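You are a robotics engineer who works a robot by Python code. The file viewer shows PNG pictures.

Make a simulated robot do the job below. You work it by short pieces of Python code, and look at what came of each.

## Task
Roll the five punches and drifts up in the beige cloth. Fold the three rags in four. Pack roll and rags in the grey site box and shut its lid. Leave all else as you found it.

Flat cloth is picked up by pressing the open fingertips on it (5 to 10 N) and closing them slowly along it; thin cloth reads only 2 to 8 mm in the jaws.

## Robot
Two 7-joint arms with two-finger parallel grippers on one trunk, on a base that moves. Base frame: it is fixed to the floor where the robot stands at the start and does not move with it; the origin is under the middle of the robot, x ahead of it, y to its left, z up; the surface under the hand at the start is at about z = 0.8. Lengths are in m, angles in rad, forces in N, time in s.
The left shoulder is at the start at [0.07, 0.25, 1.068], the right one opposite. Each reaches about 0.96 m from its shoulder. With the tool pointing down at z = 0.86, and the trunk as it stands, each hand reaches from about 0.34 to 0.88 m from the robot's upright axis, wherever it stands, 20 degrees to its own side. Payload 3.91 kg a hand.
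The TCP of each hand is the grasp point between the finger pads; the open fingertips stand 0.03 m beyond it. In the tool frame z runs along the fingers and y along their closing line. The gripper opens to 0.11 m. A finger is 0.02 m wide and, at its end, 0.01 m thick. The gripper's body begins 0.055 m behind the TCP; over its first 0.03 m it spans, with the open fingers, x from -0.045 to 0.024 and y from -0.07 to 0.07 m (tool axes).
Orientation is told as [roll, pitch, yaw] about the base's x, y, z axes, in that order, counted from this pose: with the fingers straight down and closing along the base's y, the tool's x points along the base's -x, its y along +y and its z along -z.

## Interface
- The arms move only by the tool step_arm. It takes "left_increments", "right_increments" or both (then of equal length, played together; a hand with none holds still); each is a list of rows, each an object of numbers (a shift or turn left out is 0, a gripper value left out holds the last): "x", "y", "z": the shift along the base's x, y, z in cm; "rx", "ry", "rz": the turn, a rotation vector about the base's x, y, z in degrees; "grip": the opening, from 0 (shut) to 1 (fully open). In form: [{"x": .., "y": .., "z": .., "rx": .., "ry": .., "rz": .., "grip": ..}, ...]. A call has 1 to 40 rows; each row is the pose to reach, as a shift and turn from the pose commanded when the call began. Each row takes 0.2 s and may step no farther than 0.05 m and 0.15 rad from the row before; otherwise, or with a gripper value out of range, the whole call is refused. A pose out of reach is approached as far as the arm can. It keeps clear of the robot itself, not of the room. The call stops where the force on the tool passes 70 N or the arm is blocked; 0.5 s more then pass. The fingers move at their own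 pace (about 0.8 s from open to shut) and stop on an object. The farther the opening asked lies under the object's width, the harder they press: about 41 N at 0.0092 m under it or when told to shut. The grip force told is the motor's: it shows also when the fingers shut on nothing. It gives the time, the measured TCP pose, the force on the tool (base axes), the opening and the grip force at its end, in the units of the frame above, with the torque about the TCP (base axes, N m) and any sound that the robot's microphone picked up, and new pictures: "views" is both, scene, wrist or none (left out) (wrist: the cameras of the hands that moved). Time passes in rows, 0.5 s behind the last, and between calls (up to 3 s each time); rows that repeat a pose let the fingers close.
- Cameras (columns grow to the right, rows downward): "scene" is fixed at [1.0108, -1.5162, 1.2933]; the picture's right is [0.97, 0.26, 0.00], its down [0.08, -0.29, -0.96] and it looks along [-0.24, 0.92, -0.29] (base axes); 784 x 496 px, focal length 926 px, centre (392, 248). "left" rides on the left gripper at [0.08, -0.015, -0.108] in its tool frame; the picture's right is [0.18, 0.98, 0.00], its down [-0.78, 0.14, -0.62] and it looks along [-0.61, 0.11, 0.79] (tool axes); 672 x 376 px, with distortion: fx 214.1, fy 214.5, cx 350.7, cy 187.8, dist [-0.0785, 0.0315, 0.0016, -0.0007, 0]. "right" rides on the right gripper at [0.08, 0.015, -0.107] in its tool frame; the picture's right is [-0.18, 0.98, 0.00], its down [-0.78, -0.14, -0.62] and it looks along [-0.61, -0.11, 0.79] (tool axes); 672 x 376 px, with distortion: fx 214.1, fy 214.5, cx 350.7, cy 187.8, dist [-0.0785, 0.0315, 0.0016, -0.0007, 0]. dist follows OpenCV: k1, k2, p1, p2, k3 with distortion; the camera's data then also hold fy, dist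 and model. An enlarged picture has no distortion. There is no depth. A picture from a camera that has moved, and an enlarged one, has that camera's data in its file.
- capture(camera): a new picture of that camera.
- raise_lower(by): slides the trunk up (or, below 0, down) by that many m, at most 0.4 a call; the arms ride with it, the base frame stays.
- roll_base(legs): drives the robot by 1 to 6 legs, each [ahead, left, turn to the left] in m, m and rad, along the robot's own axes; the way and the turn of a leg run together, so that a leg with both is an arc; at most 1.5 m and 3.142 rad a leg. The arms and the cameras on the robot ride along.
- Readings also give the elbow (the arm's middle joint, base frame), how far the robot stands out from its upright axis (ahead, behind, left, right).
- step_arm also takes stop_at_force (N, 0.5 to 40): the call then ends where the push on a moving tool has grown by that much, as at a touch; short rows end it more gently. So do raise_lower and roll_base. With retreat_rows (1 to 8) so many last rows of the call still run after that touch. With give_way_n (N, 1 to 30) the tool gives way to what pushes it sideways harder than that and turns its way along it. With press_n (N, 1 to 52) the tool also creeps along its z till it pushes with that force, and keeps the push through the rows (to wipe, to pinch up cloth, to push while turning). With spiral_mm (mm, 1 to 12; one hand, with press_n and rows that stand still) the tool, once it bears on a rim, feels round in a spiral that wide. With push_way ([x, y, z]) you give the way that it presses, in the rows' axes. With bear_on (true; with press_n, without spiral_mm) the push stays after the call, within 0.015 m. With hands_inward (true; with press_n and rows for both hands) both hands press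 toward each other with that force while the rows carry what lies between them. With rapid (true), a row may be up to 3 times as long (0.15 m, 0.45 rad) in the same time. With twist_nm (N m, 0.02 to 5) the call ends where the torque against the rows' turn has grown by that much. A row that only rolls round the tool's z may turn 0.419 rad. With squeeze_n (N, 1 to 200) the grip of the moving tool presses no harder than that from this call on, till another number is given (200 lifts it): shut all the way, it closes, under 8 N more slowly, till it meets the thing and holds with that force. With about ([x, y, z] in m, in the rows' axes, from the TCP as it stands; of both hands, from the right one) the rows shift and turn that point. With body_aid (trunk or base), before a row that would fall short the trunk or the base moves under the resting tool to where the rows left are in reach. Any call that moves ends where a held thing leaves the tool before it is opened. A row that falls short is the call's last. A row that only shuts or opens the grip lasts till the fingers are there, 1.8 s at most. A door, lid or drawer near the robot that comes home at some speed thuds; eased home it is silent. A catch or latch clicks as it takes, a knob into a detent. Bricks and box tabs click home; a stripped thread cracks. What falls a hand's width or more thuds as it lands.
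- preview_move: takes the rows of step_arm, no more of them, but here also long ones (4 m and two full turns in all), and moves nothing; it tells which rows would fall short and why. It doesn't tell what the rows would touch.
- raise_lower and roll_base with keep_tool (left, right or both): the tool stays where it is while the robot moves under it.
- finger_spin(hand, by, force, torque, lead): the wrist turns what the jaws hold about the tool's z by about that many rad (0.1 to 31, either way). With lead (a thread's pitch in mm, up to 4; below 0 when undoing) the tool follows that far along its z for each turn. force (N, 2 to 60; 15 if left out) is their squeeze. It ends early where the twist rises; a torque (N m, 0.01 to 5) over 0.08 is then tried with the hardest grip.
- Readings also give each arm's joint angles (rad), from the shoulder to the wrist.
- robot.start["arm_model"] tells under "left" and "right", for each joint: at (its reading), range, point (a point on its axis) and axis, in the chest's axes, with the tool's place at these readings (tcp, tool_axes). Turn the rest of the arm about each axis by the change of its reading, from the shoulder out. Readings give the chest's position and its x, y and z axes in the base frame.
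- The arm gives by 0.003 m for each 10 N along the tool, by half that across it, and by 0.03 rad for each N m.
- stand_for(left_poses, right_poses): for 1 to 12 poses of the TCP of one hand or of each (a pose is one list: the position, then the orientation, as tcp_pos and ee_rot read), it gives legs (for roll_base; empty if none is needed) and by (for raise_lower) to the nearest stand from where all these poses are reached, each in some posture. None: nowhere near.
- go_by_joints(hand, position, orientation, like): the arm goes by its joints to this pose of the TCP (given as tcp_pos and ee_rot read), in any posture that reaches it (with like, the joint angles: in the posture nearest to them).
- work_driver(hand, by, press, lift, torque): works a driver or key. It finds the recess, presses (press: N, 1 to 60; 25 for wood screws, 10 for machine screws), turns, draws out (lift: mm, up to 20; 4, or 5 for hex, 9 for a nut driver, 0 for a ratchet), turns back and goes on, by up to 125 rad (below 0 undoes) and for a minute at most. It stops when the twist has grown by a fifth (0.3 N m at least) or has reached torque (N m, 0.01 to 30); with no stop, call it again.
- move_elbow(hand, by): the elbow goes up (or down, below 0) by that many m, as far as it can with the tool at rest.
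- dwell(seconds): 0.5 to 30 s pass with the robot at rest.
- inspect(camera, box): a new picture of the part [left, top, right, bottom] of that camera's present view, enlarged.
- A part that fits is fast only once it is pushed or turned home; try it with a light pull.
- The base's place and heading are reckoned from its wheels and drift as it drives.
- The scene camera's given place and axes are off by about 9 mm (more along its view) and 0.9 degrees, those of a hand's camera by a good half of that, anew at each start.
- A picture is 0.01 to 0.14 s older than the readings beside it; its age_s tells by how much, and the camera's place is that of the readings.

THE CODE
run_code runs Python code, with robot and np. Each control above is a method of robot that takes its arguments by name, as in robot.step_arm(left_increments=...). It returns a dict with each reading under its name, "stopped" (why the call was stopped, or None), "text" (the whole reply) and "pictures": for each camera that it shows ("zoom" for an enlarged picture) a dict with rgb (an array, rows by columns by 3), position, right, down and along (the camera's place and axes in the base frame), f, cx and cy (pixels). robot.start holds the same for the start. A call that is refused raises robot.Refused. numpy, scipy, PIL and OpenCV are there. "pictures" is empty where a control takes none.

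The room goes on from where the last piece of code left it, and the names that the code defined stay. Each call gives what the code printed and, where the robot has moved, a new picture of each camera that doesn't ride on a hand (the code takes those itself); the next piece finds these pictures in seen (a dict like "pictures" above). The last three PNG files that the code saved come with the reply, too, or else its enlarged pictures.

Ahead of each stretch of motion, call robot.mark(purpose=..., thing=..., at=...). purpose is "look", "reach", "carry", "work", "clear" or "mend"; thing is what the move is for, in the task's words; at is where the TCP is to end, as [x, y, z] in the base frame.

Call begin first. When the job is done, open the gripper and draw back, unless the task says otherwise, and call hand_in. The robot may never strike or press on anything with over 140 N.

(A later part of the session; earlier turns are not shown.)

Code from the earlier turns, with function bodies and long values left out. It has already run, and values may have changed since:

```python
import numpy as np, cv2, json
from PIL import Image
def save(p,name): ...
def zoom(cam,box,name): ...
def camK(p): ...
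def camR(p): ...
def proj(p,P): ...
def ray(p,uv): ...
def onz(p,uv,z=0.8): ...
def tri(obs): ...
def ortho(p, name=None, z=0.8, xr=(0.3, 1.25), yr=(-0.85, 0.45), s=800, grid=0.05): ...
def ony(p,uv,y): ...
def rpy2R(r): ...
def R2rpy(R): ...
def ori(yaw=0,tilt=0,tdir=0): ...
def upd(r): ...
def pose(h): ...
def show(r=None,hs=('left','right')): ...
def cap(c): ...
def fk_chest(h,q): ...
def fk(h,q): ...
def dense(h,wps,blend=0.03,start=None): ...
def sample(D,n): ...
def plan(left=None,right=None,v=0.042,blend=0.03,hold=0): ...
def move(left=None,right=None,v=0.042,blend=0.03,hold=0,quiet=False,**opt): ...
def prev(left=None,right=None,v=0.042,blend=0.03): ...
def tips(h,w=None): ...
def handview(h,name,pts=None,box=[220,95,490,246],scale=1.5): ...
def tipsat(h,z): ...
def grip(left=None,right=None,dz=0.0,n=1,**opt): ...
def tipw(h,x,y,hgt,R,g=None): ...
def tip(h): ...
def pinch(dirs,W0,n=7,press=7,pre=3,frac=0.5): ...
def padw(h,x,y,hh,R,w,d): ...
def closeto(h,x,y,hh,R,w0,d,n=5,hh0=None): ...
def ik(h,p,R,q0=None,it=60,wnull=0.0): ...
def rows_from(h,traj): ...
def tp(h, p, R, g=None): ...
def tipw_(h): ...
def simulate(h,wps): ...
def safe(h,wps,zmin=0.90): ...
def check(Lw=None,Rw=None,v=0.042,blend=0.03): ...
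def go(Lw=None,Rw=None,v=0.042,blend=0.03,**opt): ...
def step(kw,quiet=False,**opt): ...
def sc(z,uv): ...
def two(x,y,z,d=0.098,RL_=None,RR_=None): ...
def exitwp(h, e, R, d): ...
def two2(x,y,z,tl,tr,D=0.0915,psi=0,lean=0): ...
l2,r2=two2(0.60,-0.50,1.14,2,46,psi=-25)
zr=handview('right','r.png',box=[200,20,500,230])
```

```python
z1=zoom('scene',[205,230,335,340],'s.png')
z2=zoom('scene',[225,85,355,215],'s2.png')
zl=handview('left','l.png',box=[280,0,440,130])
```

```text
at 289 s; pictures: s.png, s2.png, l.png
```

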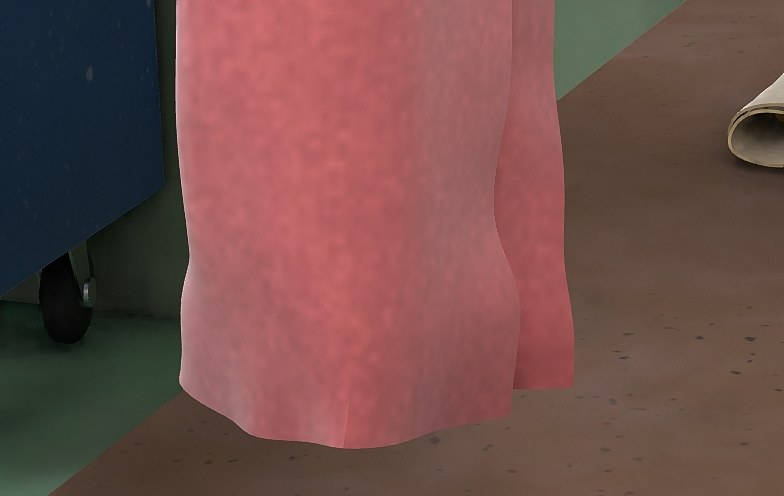

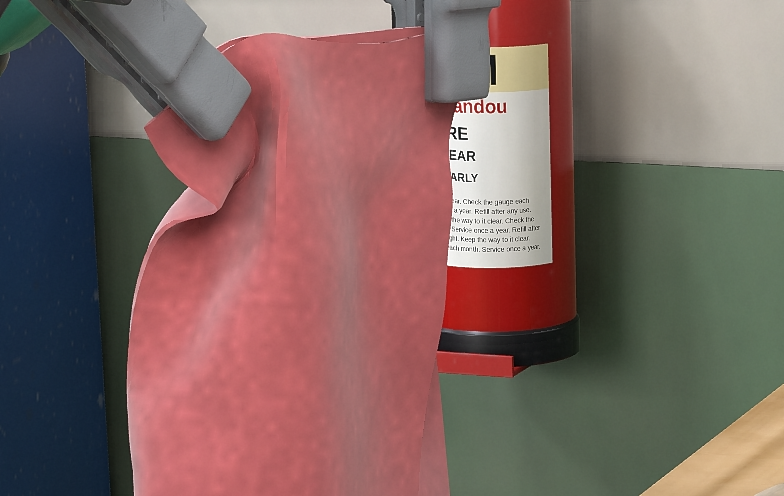

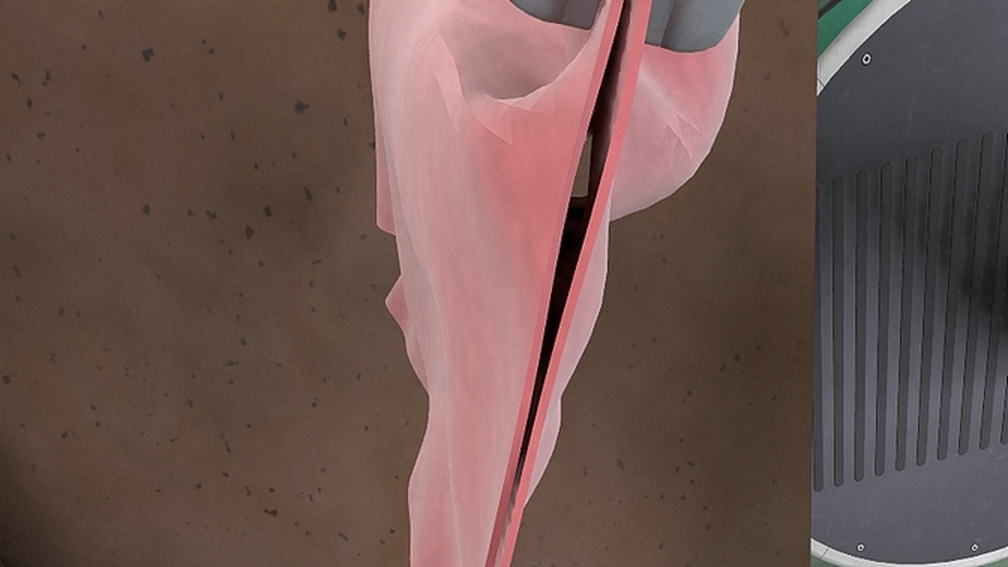

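```python
for ul in[(378,230),(388,300)]:
    for us in[(513,417),(573,388),(345,448),(180,385)]:
        print(ul,us,tri([(zl,np.array(ul)/1.5),(z1,sc(z1,us))]))
print('right cam corner'); 
for us in[(513,417),(573,388),(345,448),(180,385)]:
    print(us,tri([(zr,np.array((610,497))/1.5),(z1,sc(z1,us))]))
for us in[(180,385),(250,435),(345,448),(430,435),(513,417),(573,388)]:
    print(us,onz(z1,sc(z1,us),0.86),onz(z1,sc(z1,us),0.85))
pl=cap('left'); Image.fromarray(pl['rgb']).resize((1344,752),Image.LANCZOS).save('l.png')
pr=cap('right'); Image.fromarray(pr['rgb']).resize((1344,752),Image.LANCZOS).save('r.png')
```

```text
(378, 230) (513, 417) (array([ 0.6338, -0.5164,  0.8675]), [0.002974301129128136, 0.002974301129128332])
(378, 230) (573, 388) (array([ 0.6412, -0.5133,  0.8744]), [0.005603788518264861, 0.005603788518264906])
(378, 230) (345, 448) (array([ 0.6132, -0.5263,  0.8639]), [0.026041466598604807, 0.026041466598604728])
(378, 230) (180, 385) (array([ 0.5933, -0.5373,  0.8883]), [0.04656934715789659, 0.04656934715789649])
(388, 300) (513, 417) (array([ 0.6323, -0.4955,  0.8604]), [0.009096499507111064, 0.009096499507111345])
(388, 300) (573, 388) (array([ 0.6398, -0.4925,  0.8671]), [0.00026724927638450307, 0.0002672492763843897])
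(388, 300) (345, 448) (array([ 0.6115, -0.5061,  0.858 ]), [0.03259899994534472, 0.032598999945344764])
(388, 300) (180, 385) (array([ 0.5916, -0.5193,  0.8845]), [0.053008282405006886, 0.05300828240500687])
right cam corner
(513, 417) (array([ 0.6284, -0.5679,  0.8837]), [0.020434593178694324, 0.02043459317869427])
(573, 388) (array([ 0.6356, -0.5652,  0.8906]), [0.02862995302082962, 0.028629953020829664])
(345, 448) (array([ 0.6083, -0.5764,  0.8793]), [0.0016677138494949702, 0.00166771384949507])
(180, 385) (array([ 0.5889, -0.5859,  0.9018]), [0.021452691631106604, 0.021452691631106538])
(180, 385) [[ 0.5249 -0.5017  0.86  ]] [[ 0.5137 -0.4783  0.85  ]]
(250, 435) [[ 0.5593 -0.5315  0.86  ]] [[ 0.5488 -0.5088  0.85  ]]
(345, 448) [[ 0.5881 -0.5336  0.86  ]] [[ 0.5784 -0.5109  0.85  ]]
(430, 435) [[ 0.6071 -0.5189  0.86  ]] [[ 0.5978 -0.4958  0.85  ]]
(513, 417) [[ 0.6246 -0.5005  0.86  ]] [[ 0.6157 -0.4771  0.85  ]]
(573, 388) [[ 0.6334 -0.4755  0.86  ]] [[ 0.6247 -0.4515  0.85  ]]
at 289 s; pictures: l.png, r.png
```

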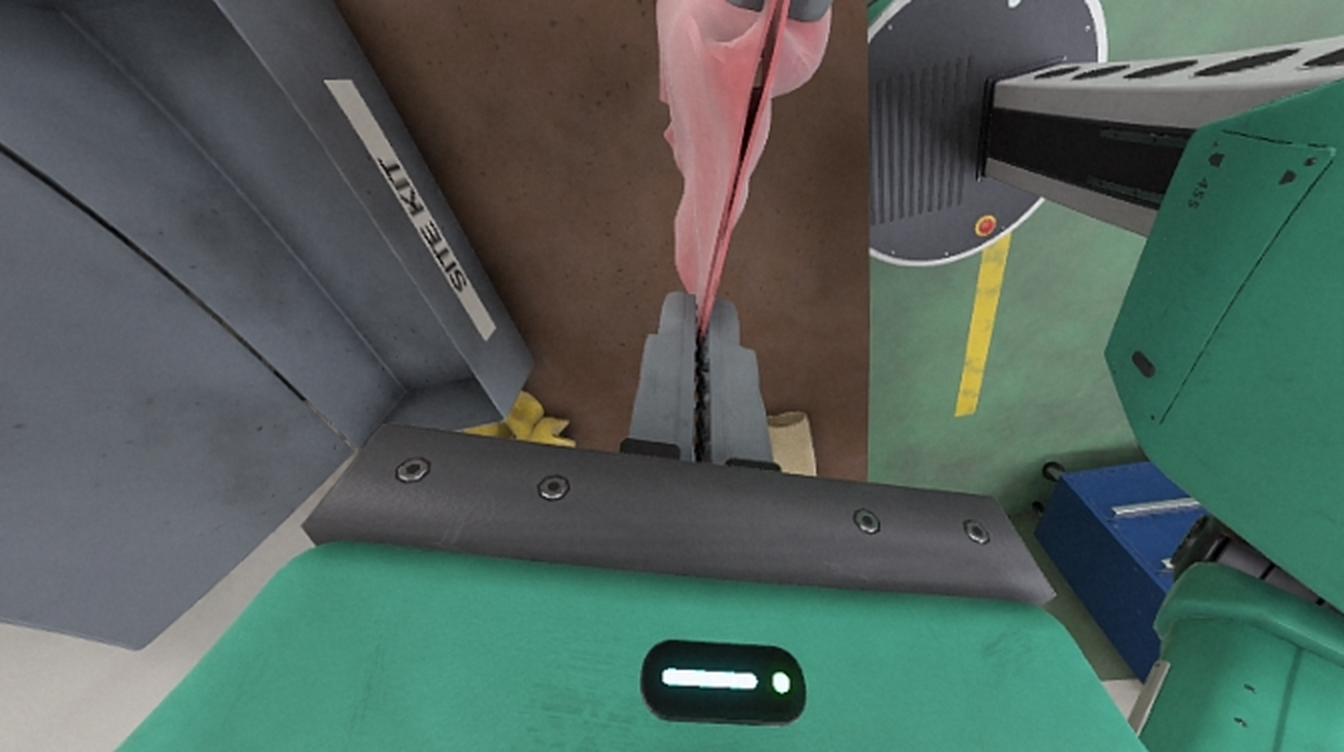

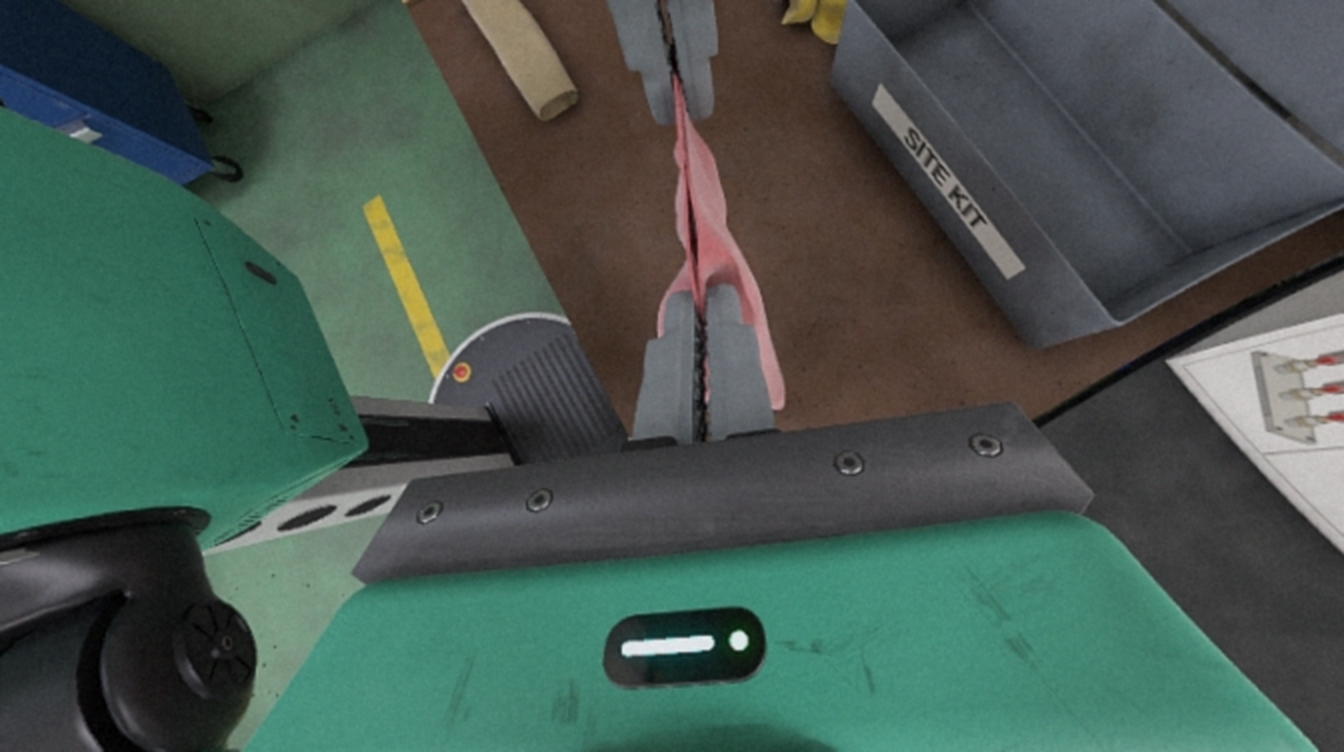

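```python
def seq(P,**kw):
    W=[two2(*p,**kw) for p in P]; return [w[0] for w in W],[w[1] for w in W]
for yc,psi,tl,tr in[(-0.54,0,4,44),(-0.54,-10,4,44),(-0.55,-10,6,42),(-0.56,-10,8,40),(-0.52,0,4,44),(-0.52,-10,3,45)]:
    u=np.array([np.cos(np.radians(psi)),np.sin(np.radians(psi))]); c=np.array([0.60,yc])
    P=[(*(c+u*s),z,tl,tr) for s,z in[(0.19,1.115),(0.05,0.985),(-0.09,0.945),(-0.04,0.95),(0.07,0.845)]]
    Lw,Rw=seq(P,psi=psi,D=0.0905)
    t=robot.preview_move(**plan(Lw,Rw))['text']; print(yc,psi,tl,tr,'every row' in t, t[:230] if 'every row' not in t else '',safe('left',Lw)[1],safe('right',Rw)[1])
```

```text
-0.54 0 4 44 False left hand would fall short: row 4, 5, 6 (row 4: the arm would meet the robot's body; short by 0.011 m and 0.035 rad; another posture of the arm reaches the last pose; with body_aid the robot looks for a place from which the rows a 0.806 1.083
-0.54 -10 4 44 False left hand would fall short: row 4, 5, 6, 7 (row 4: the arm would meet the robot's body; short by 0.032 m and 0.052 rad; another posture of the arm reaches the last pose; with body_aid the robot looks for a place from which the row 1.109 1.067
-0.55 -10 6 42 False left hand would fall short: row 4, 5, 6, 7, 8 (row 4: the arm would meet the robot's body; short by 0.033 m and 0.052 rad; another posture of the arm reaches the last pose; with body_aid the robot looks for a place from which the  0.713 1.065
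-0.56 -10 8 40 False left hand would fall short: row 4, 5, 6, 7, 8 (row 4: the arm would meet the robot's body; short by 0.034 m and 0.052 rad; another posture of the arm reaches the last pose; with body_aid the robot looks for a place from which the  0.806 1.065
-0.52 0 4 44 False left hand would fall short: row 5 (row 5: the arm would meet the robot's body; short by 0.024 m and 0.07 rad; another posture of the arm reaches the last pose; with body_aid the robot looks for a place from which the rows are in r 1.145 1.091
-0.52 -10 3 45 False left hand would fall short: row 4, 5, 6, 7 (row 4: the arm would meet the robot's body; short by 0.023 m and 0.035 rad; another posture of the arm reaches the last pose; with body_aid the robot looks for a place from which the row 1.118 1.075
at 289 s; pictures: scene
```

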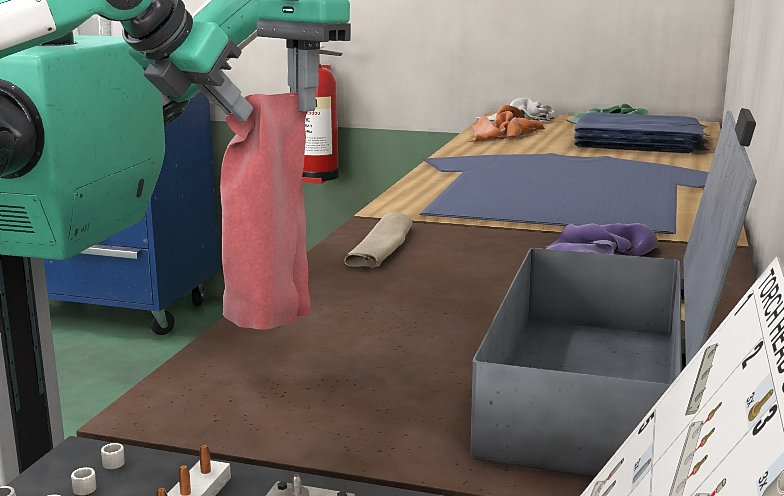

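```python
for yc,psi,tl,tr,s0 in[(-0.54,0,4,44,0.13),(-0.53,0,4,44,0.13),(-0.53,0,6,42,0.14),(-0.52,0,4,44,0.15),(-0.53,5,5,43,0.15),(-0.53,0,8,41,0.15)]:
    u=np.array([np.cos(np.radians(psi)),np.sin(np.radians(psi))]); c=np.array([0.60,yc])
    P=[(*(c+u*s),z,tl,tr) for s,z in[(s0,1.11),(0.0,0.985),(-0.13,0.945),(-0.08,0.95),(0.05,0.845)]]
    Lw,Rw=seq(P,psi=psi,D=0.0905)
    t=robot.preview_move(**plan(Lw,Rw))['text']; print(yc,psi,tl,tr,'every row' in t, t[:230] if 'every row' not in t else '',safe('left',Lw)[1],safe('right',Rw)[1])
```

```text
-0.54 0 4 44 True  1.167 1.057
-0.53 0 4 44 True  1.17 1.061
-0.53 0 6 42 True  1.169 1.063
-0.52 0 4 44 True  1.172 1.063
-0.53 5 5 43 True  1.177 1.068
-0.53 0 8 41 True  1.168 1.062
at 289 s; pictures: scene
```

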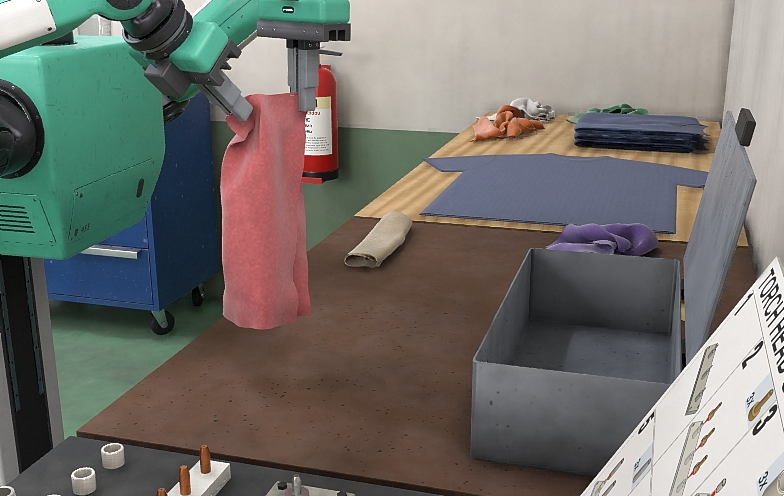

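```python
from scipy.ndimage import gaussian_filter1d
def ppath(P,v=0.025,blend=0.02,wrot=0.0025,ease=True):
    """P: rows of parameters, the first three a position, the rest in degrees or m; a smooth, evenly timed path"""
    P=np.array(P,float); seg=[]
    for a,b in zip(P[:-1],P[1:]):
        L=max(np.linalg.norm(b[:3]-a[:3]),(np.abs(b[3:]-a[3:]).max()*wrot if P.shape[1]>3 else 0),1e-3); n=max(1,int(round(L/0.001)))
        seg.append(a+(b-a)*np.arange(n)[:,None]/n)
    Dn=np.vstack(seg+[P[-1:]]); k=int(blend*1000/2)
    if k>0 and len(Dn)>4:
        m=min(4*k,len(Dn)-1); ext=np.vstack([2*Dn[0]-Dn[m:0:-1],Dn,2*Dn[-1]-Dn[-2:-m-2:-1]])
        Dn=gaussian_filter1d(ext,k,axis=0,mode='nearest')[m:-m]; Dn[-1]=P[-1]
    n=int(np.ceil(len(Dn)*0.001/v+1.5)); w=np.ones(n)
    if ease and n>3: w[0]=0.45;w[1]=0.85;w[-1]=0.35;w[-2]=0.8
    s=np.cumsum(w)/w.sum()*(len(Dn)-1)
    return np.array([[np.interp(x,np.arange(len(Dn)),Dn[:,j]) for j in range(Dn.shape[1])] for x in s])
def run2(fn,P,v=0.025,blend=0.02,dry=False,hold=0,**opt):
    W=[fn(*p) for p in ppath(P,v,blend)]; W+=[W[-1]]*hold
    kw={'left_increments':rows_from('left',[w[0] for w in W]),'right_increments':rows_from('right',[w[1] for w in W])}
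    t=robot.preview_move(**kw)['text']; ok='every row' in t
    Wk=[fn(*p) for p in P[1:]]
    sl=safe('left',[w[0] for w in Wk]); sr=safe('right',[w[1] for w in Wk])
    if dry or not(ok and sl[0] and sr[0]):
        print(len(W),'rows',t[:400],sl[:2],sr[:2]); return None
    return step(kw,**opt)
f=lambda x,y,z,tl,tr,psi,D: two2(x,y,z,tl,tr,D=D,psi=psi)
P=[(0.60,-0.50,1.14,2,46,-25,0.0915),(0.725,-0.54,1.115,4,44,0,0.0905),(0.60,-0.54,0.985,4,44,0,0.0905),(0.47,-0.54,0.945,4,44,0,0.0905)]
robot.mark(purpose='work',thing='pink rag',at=[float(v) for v in f(*P[-1])[0][0]])
r=run2(f,P,v=0.02)
zs=zoom('scene',[100,210,400,450],'s.png')
pl=cap('left'); pr=cap('right'); Image.fromarray(pl['rgb']).resize((1344,752),Image.LANCZOS).save('l.png')
a=ortho(pl,None,0.805,(0.42,0.77),(-0.70,-0.37),s=1800); b=ortho(pr,None,0.805,(0.42,0.77),(-0.70,-0.37),s=1800)
Image.fromarray(np.hstack([a,b])).save('o.png')
```

```text
t 294.5 stopped: None
  left pos [0.4698, -0.4836, 0.9517] rot [-0.4  4.  89.8] F [0.1, -4.1, 1.0] w 0.0025 gf 41.3 q [2.154, -0.22, -1.838, 1.7, -1.03, 1.086, 0.155]
  right pos [0.4694, -0.6021, 0.9483] rot [ -0.1  44.3 -90. ] F [0.4, 5.0, -0.7] w 0.0025 gf 41.3 q [2.244, 1.71, -2.15, 2.269, -0.929, 1.276, -1.049]
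at 295 s; pictures: scene, s.png, l.png, o.png
```

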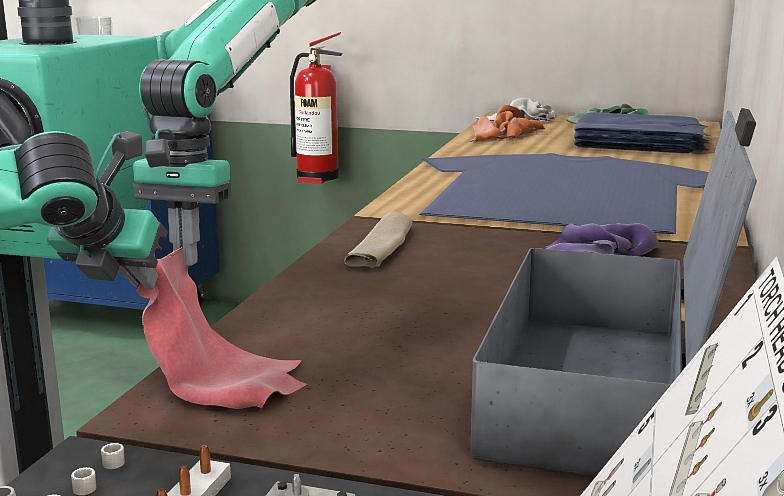

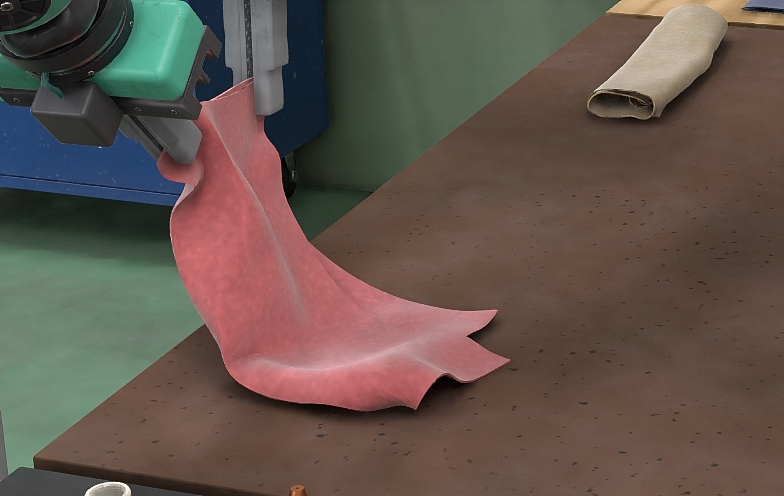

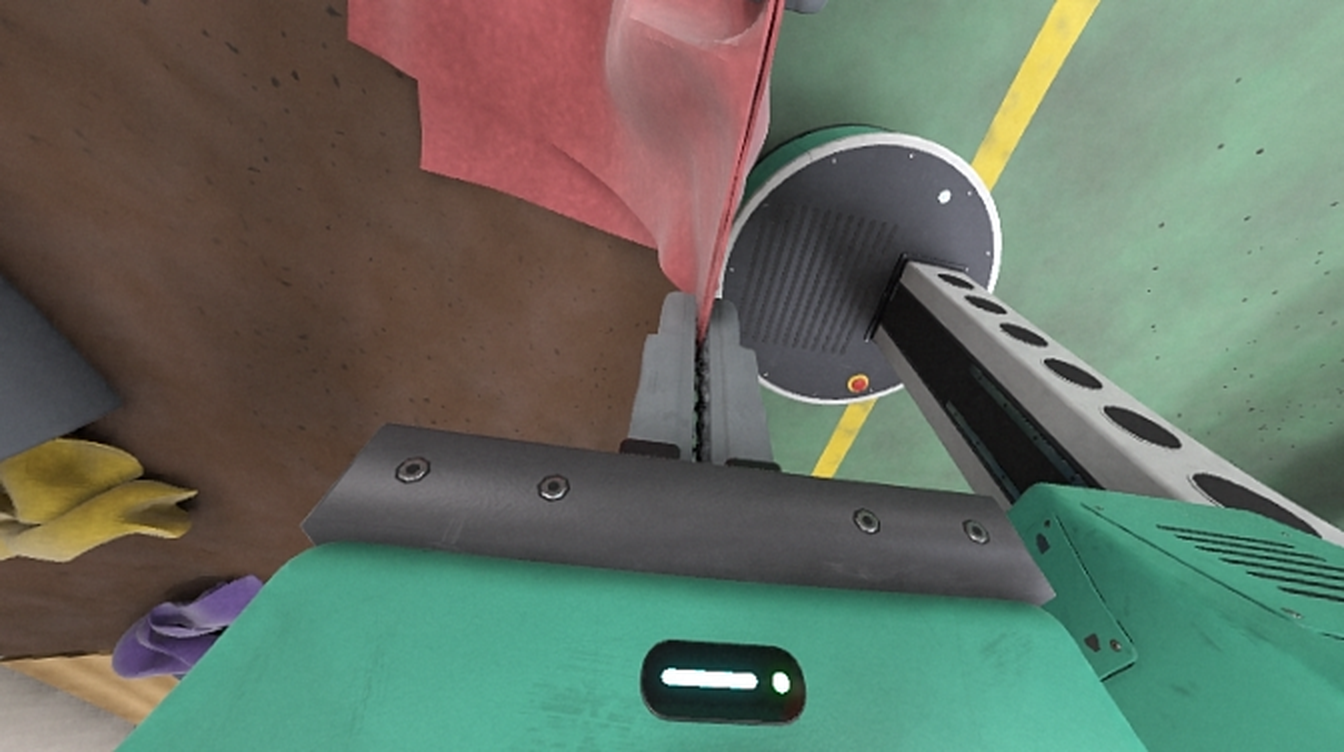

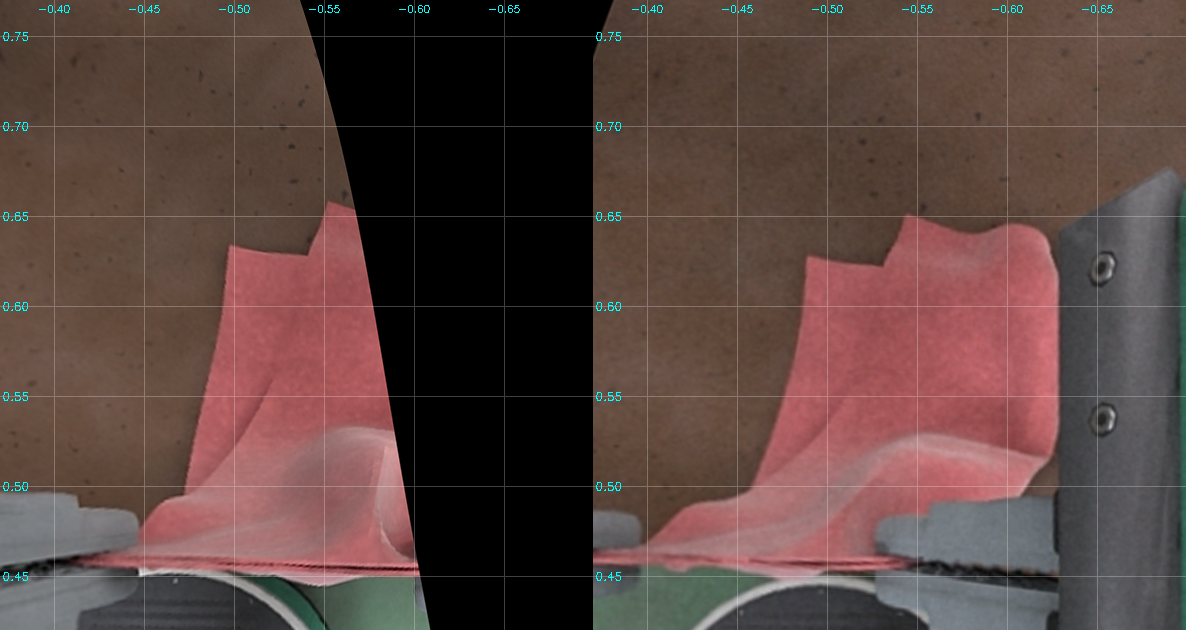

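```python
z1=zoom('scene',[200,335,330,420],'s.png')
zr=robot.inspect(camera='right',box=[350,70,530,230])['pictures']['zoom']; Image.fromarray(zr['rgb']).resize((int(zr['rgb'].shape[1]*1.8),int(zr['rgb'].shape[0]*1.8)),Image.LANCZOS).save('r.png')
Image.fromarray(pr['rgb']).resize((1344,752),Image.LANCZOS).save('r2.png')
```

```text
at 295 s; pictures: s.png, r.png, r2.png
```

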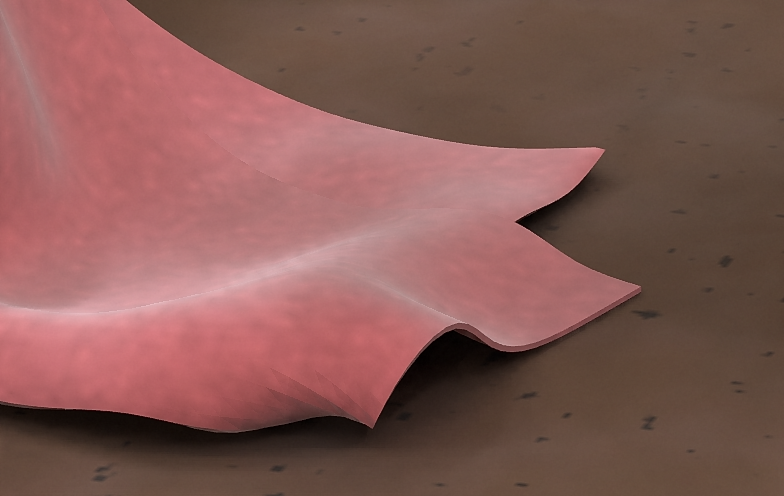

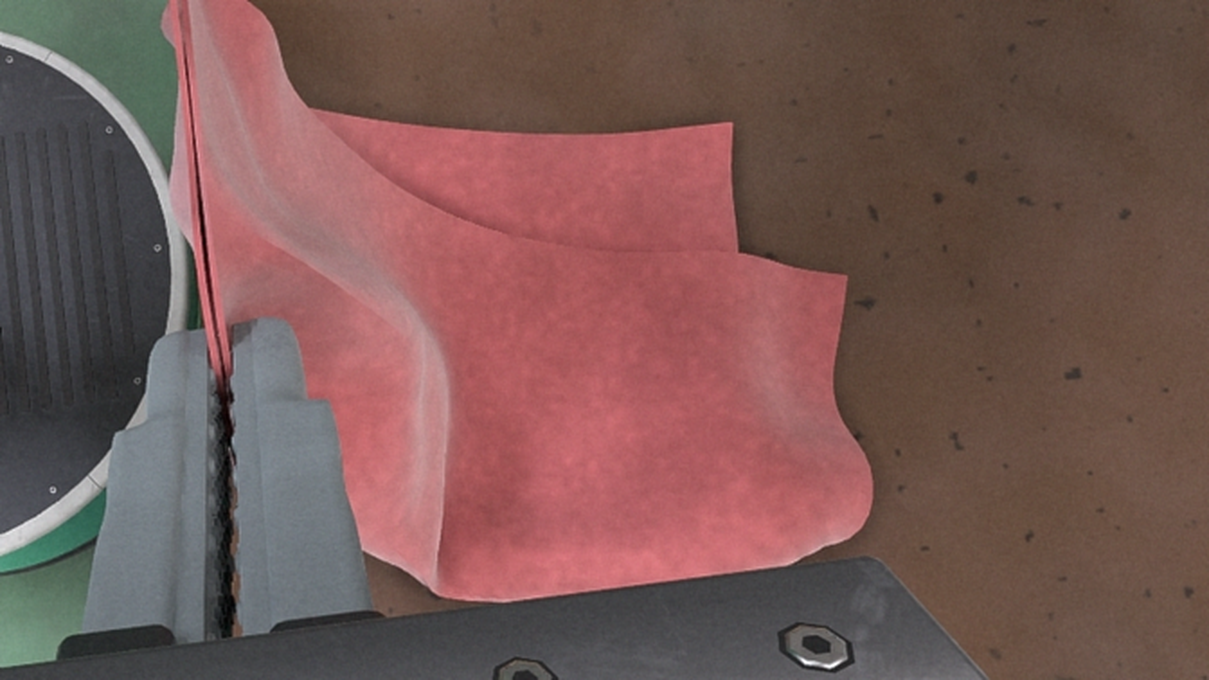

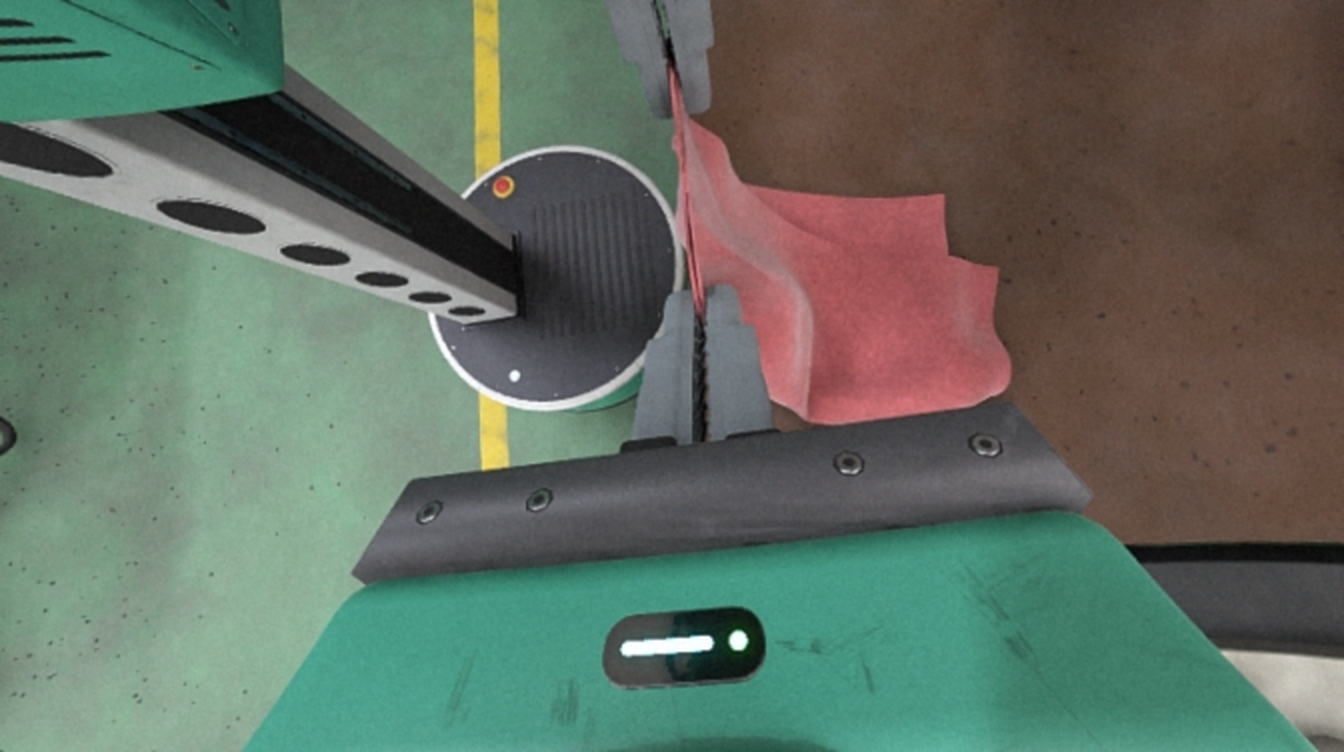

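```python
P=[(0.47,-0.54,0.945,4,44,0,0.0905),(0.58,-0.545,1.06,5,41,10,0.09),(0.73,-0.555,1.115,7,39,28,0.09)]
robot.mark(purpose='mend',thing='pink rag',at=[float(v) for v in f(*P[-1])[0][0]])
r=run2(f,P,v=0.022)
```

```text
t 298.9 stopped: None
  left pos [0.7044, -0.5049, 1.1212] rot [ -0.1   6.7 117.9] F [0.7, -0.6, 0.2] w 0.0025 gf 41.0 q [2.131, -0.342, -1.841, 0.745, -0.883, 1.546, -0.035]
  right pos [0.7596, -0.6108, 1.1209] rot [ -0.3  38.7 -62.2] F [-0.4, 1.7, -0.5] w 0.0025 gf 40.7 q [2.073, 0.73, -1.99, 1.002, -0.552, 1.85, -1.696]
at 299 s; pictures: scene
```

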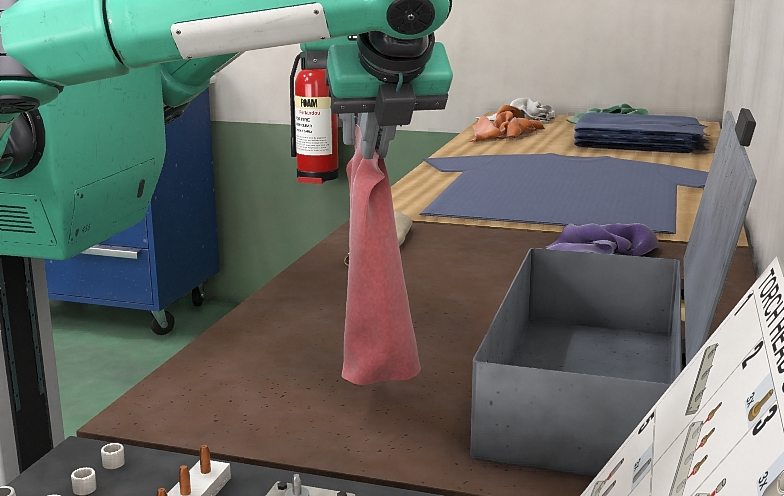

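```python
zs=zoom('scene',[270,60,570,380],'s.png')
zl=handview('left','l.png',box=[200,0,500,200])
zr=handview('right','r.png',box=[200,20,500,230])
```

```text
at 301 s; pictures: s.png, l.png, r.png
```

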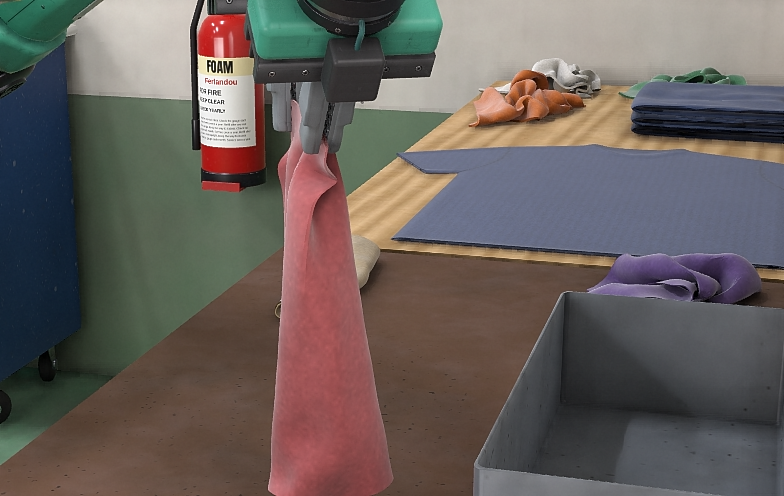

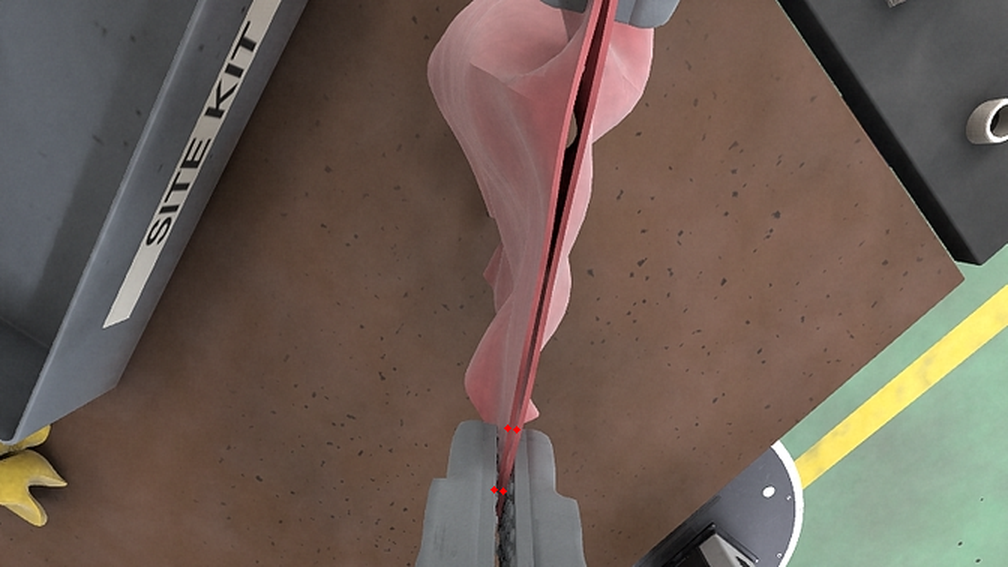

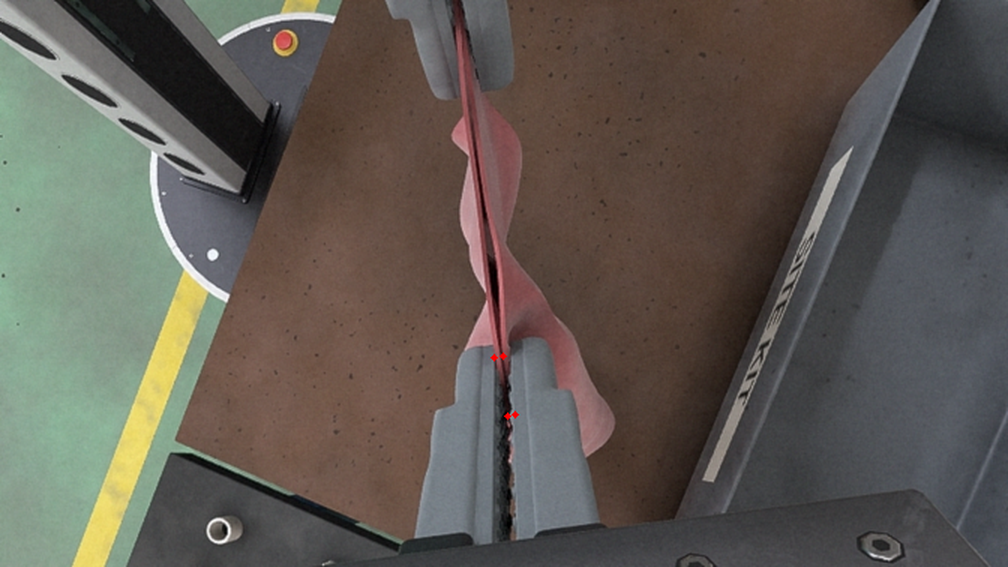

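```python
P=[(0.73,-0.555,1.115,7,39,28,0.09),(0.72,-0.555,1.085,7,39,28,0.09),(0.61,-0.545,0.99,6,40,25,0.09),(0.47,-0.545,0.945,5,41,0,0.09)]
robot.mark(purpose='work',thing='pink rag',at=[float(v) for v in f(*P[-1])[0][0]])
r=run2(f,P,v=0.018)
zs=zoom('scene',[100,210,400,450],'s.png')
pl=cap('left'); pr=cap('right'); Image.fromarray(pr['rgb']).resize((1344,752),Image.LANCZOS).save('r.png')
a=ortho(pl,None,0.805,(0.42,0.77),(-0.70,-0.37),s=1800); b=ortho(pr,None,0.805,(0.42,0.77),(-0.70,-0.37),s=1800)
Image.fromarray(np.hstack([a,b])).save('o.png')
```

```text
t 305.9 stopped: None
  left pos [0.4695, -0.4901, 0.9527] rot [ 0.3  5.1 90.6] F [0.0, -0.9, 0.5] w 0.0025 gf 40.9 q [2.142, -0.223, -1.831, 1.688, -1.031, 1.079, 0.168]
  right pos [0.4697, -0.6078, 0.9503] rot [  0.2  41.  -89.7] F [0.4, 1.6, -0.5] w 0.0025 gf 41.4 q [2.225, 1.7, -2.108, 2.272, -0.963, 1.309, -1.021]
at 306 s; pictures: scene, s.png, r.png, o.png
```

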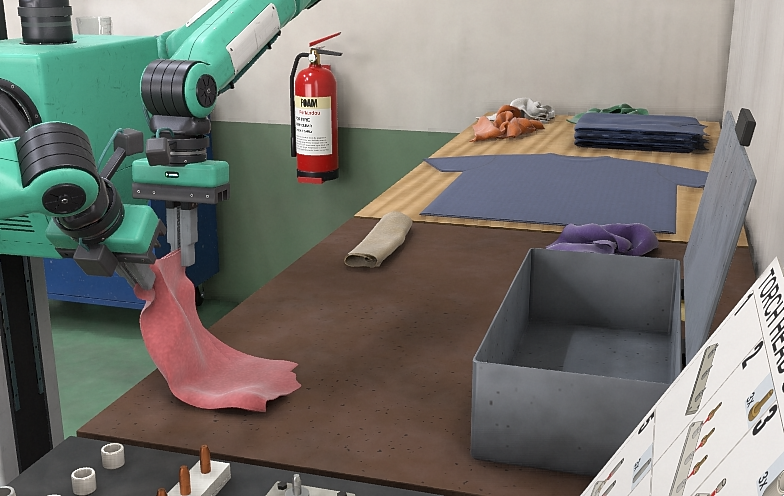

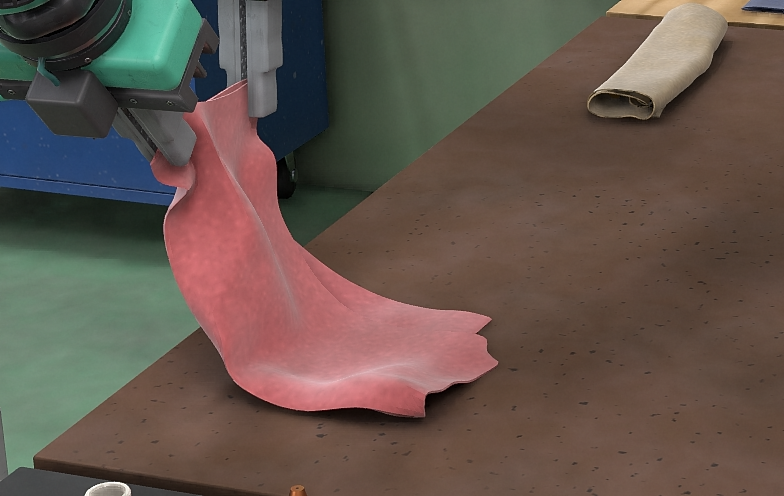

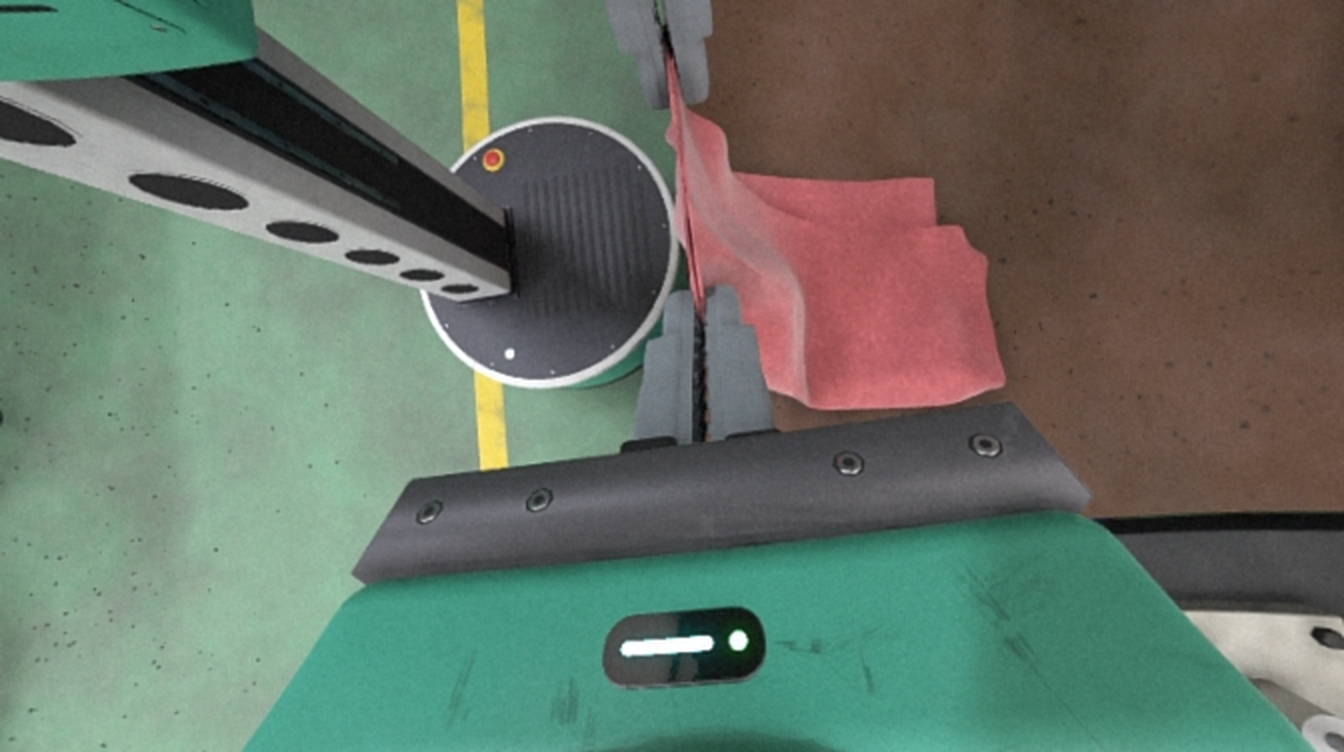

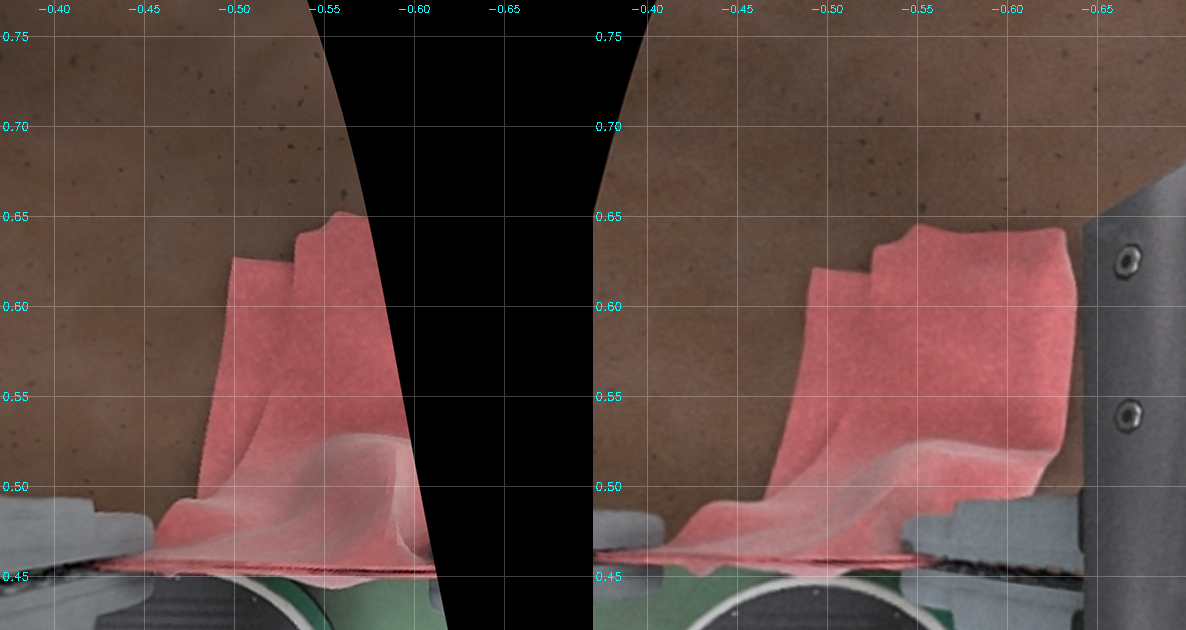

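```python
def lowest(wp):
    p,R,_=wp; pts=[(sx,sy,-0.055) for sx in(-0.045,0.024) for sy in(-0.07,0.07)]+[(-0.075,sy,-0.075) for sy in(-0.025,0.025)]+[(sx,sy,0.03) for sx in(-0.01,0.01) for sy in(-0.012,0.012)]
    z=[(p+R@np.array(q))[2] for q in pts]; return np.round([min(z[:4]),min(z[4:6]),min(z[6:])],3)
f=lambda x,y,z,tl,tr,psi,D,lean: two2(x,y,z,tl,tr,D=D,psi=psi,lean=lean)
P=[(0.47,-0.545,0.945,5,41,0,0.09,0),(0.53,-0.55,0.94,8,38,0,0.09,8),(0.59,-0.558,0.895,12,34,0,0.09,22),(0.622,-0.562,0.85,15,31,0,0.09,32)]
l,r_=f(*P[-1]); print(l[1][:,2],r_[1][:,2],lowest(l),lowest(r_))
run2(f,P,v=0.018,dry=True)
```

```text
[-0.5119 -0.2588 -0.8192] [-0.4542  0.515  -0.7269] [0.852 0.886 0.821] [0.84  0.865 0.824]
13 rows every row is in reach (True, np.float64(1.078)) (True, np.float64(1.05))
at 306 s; pictures: scene
```

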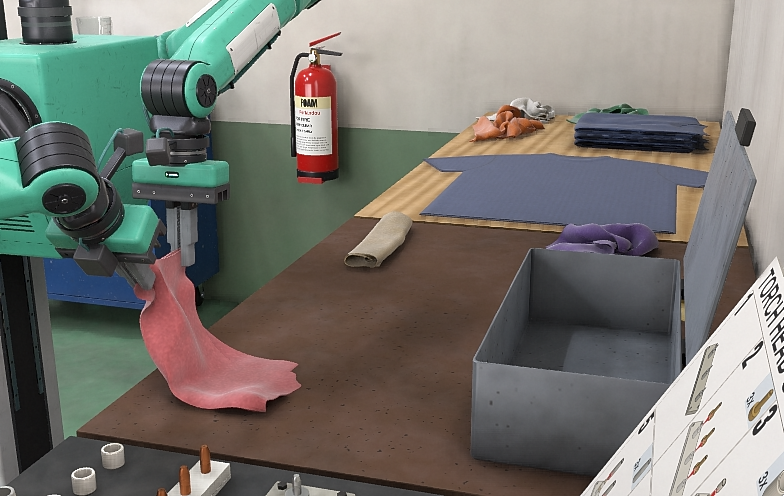

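```python
robot.mark(purpose='work',thing='pink rag',at=[float(v) for v in l[0]])
r=run2(f,P,v=0.018)
zs=zoom('scene',[140,260,380,450],'s.png')
pl=cap('left'); pr=cap('right'); Image.fromarray(pr['rgb']).resize((1344,752),Image.LANCZOS).save('r.png'); Image.fromarray(pl['rgb']).resize((1344,752),Image.LANCZOS).save('l.png')
```

```text
t 309.5 stopped: None
  left pos [0.6246, -0.5047, 0.8539] rot [32.7 12.6 98. ] F [-0.4, 1.1, 0.8] w 0.0025 gf 40.9 q [1.602, -0.215, -1.815, 0.988, -0.787, 1.365, -0.438]
  right pos [0.6262, -0.6234, 0.8565] rot [ -36.2   25.8 -107.9] F [0.3, 0.8, 0.4] w 0.0025 gf 40.9 q [1.859, 1.03, -2.18, 1.56, -0.688, 1.487, -1.121]
at 310 s; pictures: scene, s.png, r.png, l.png
```

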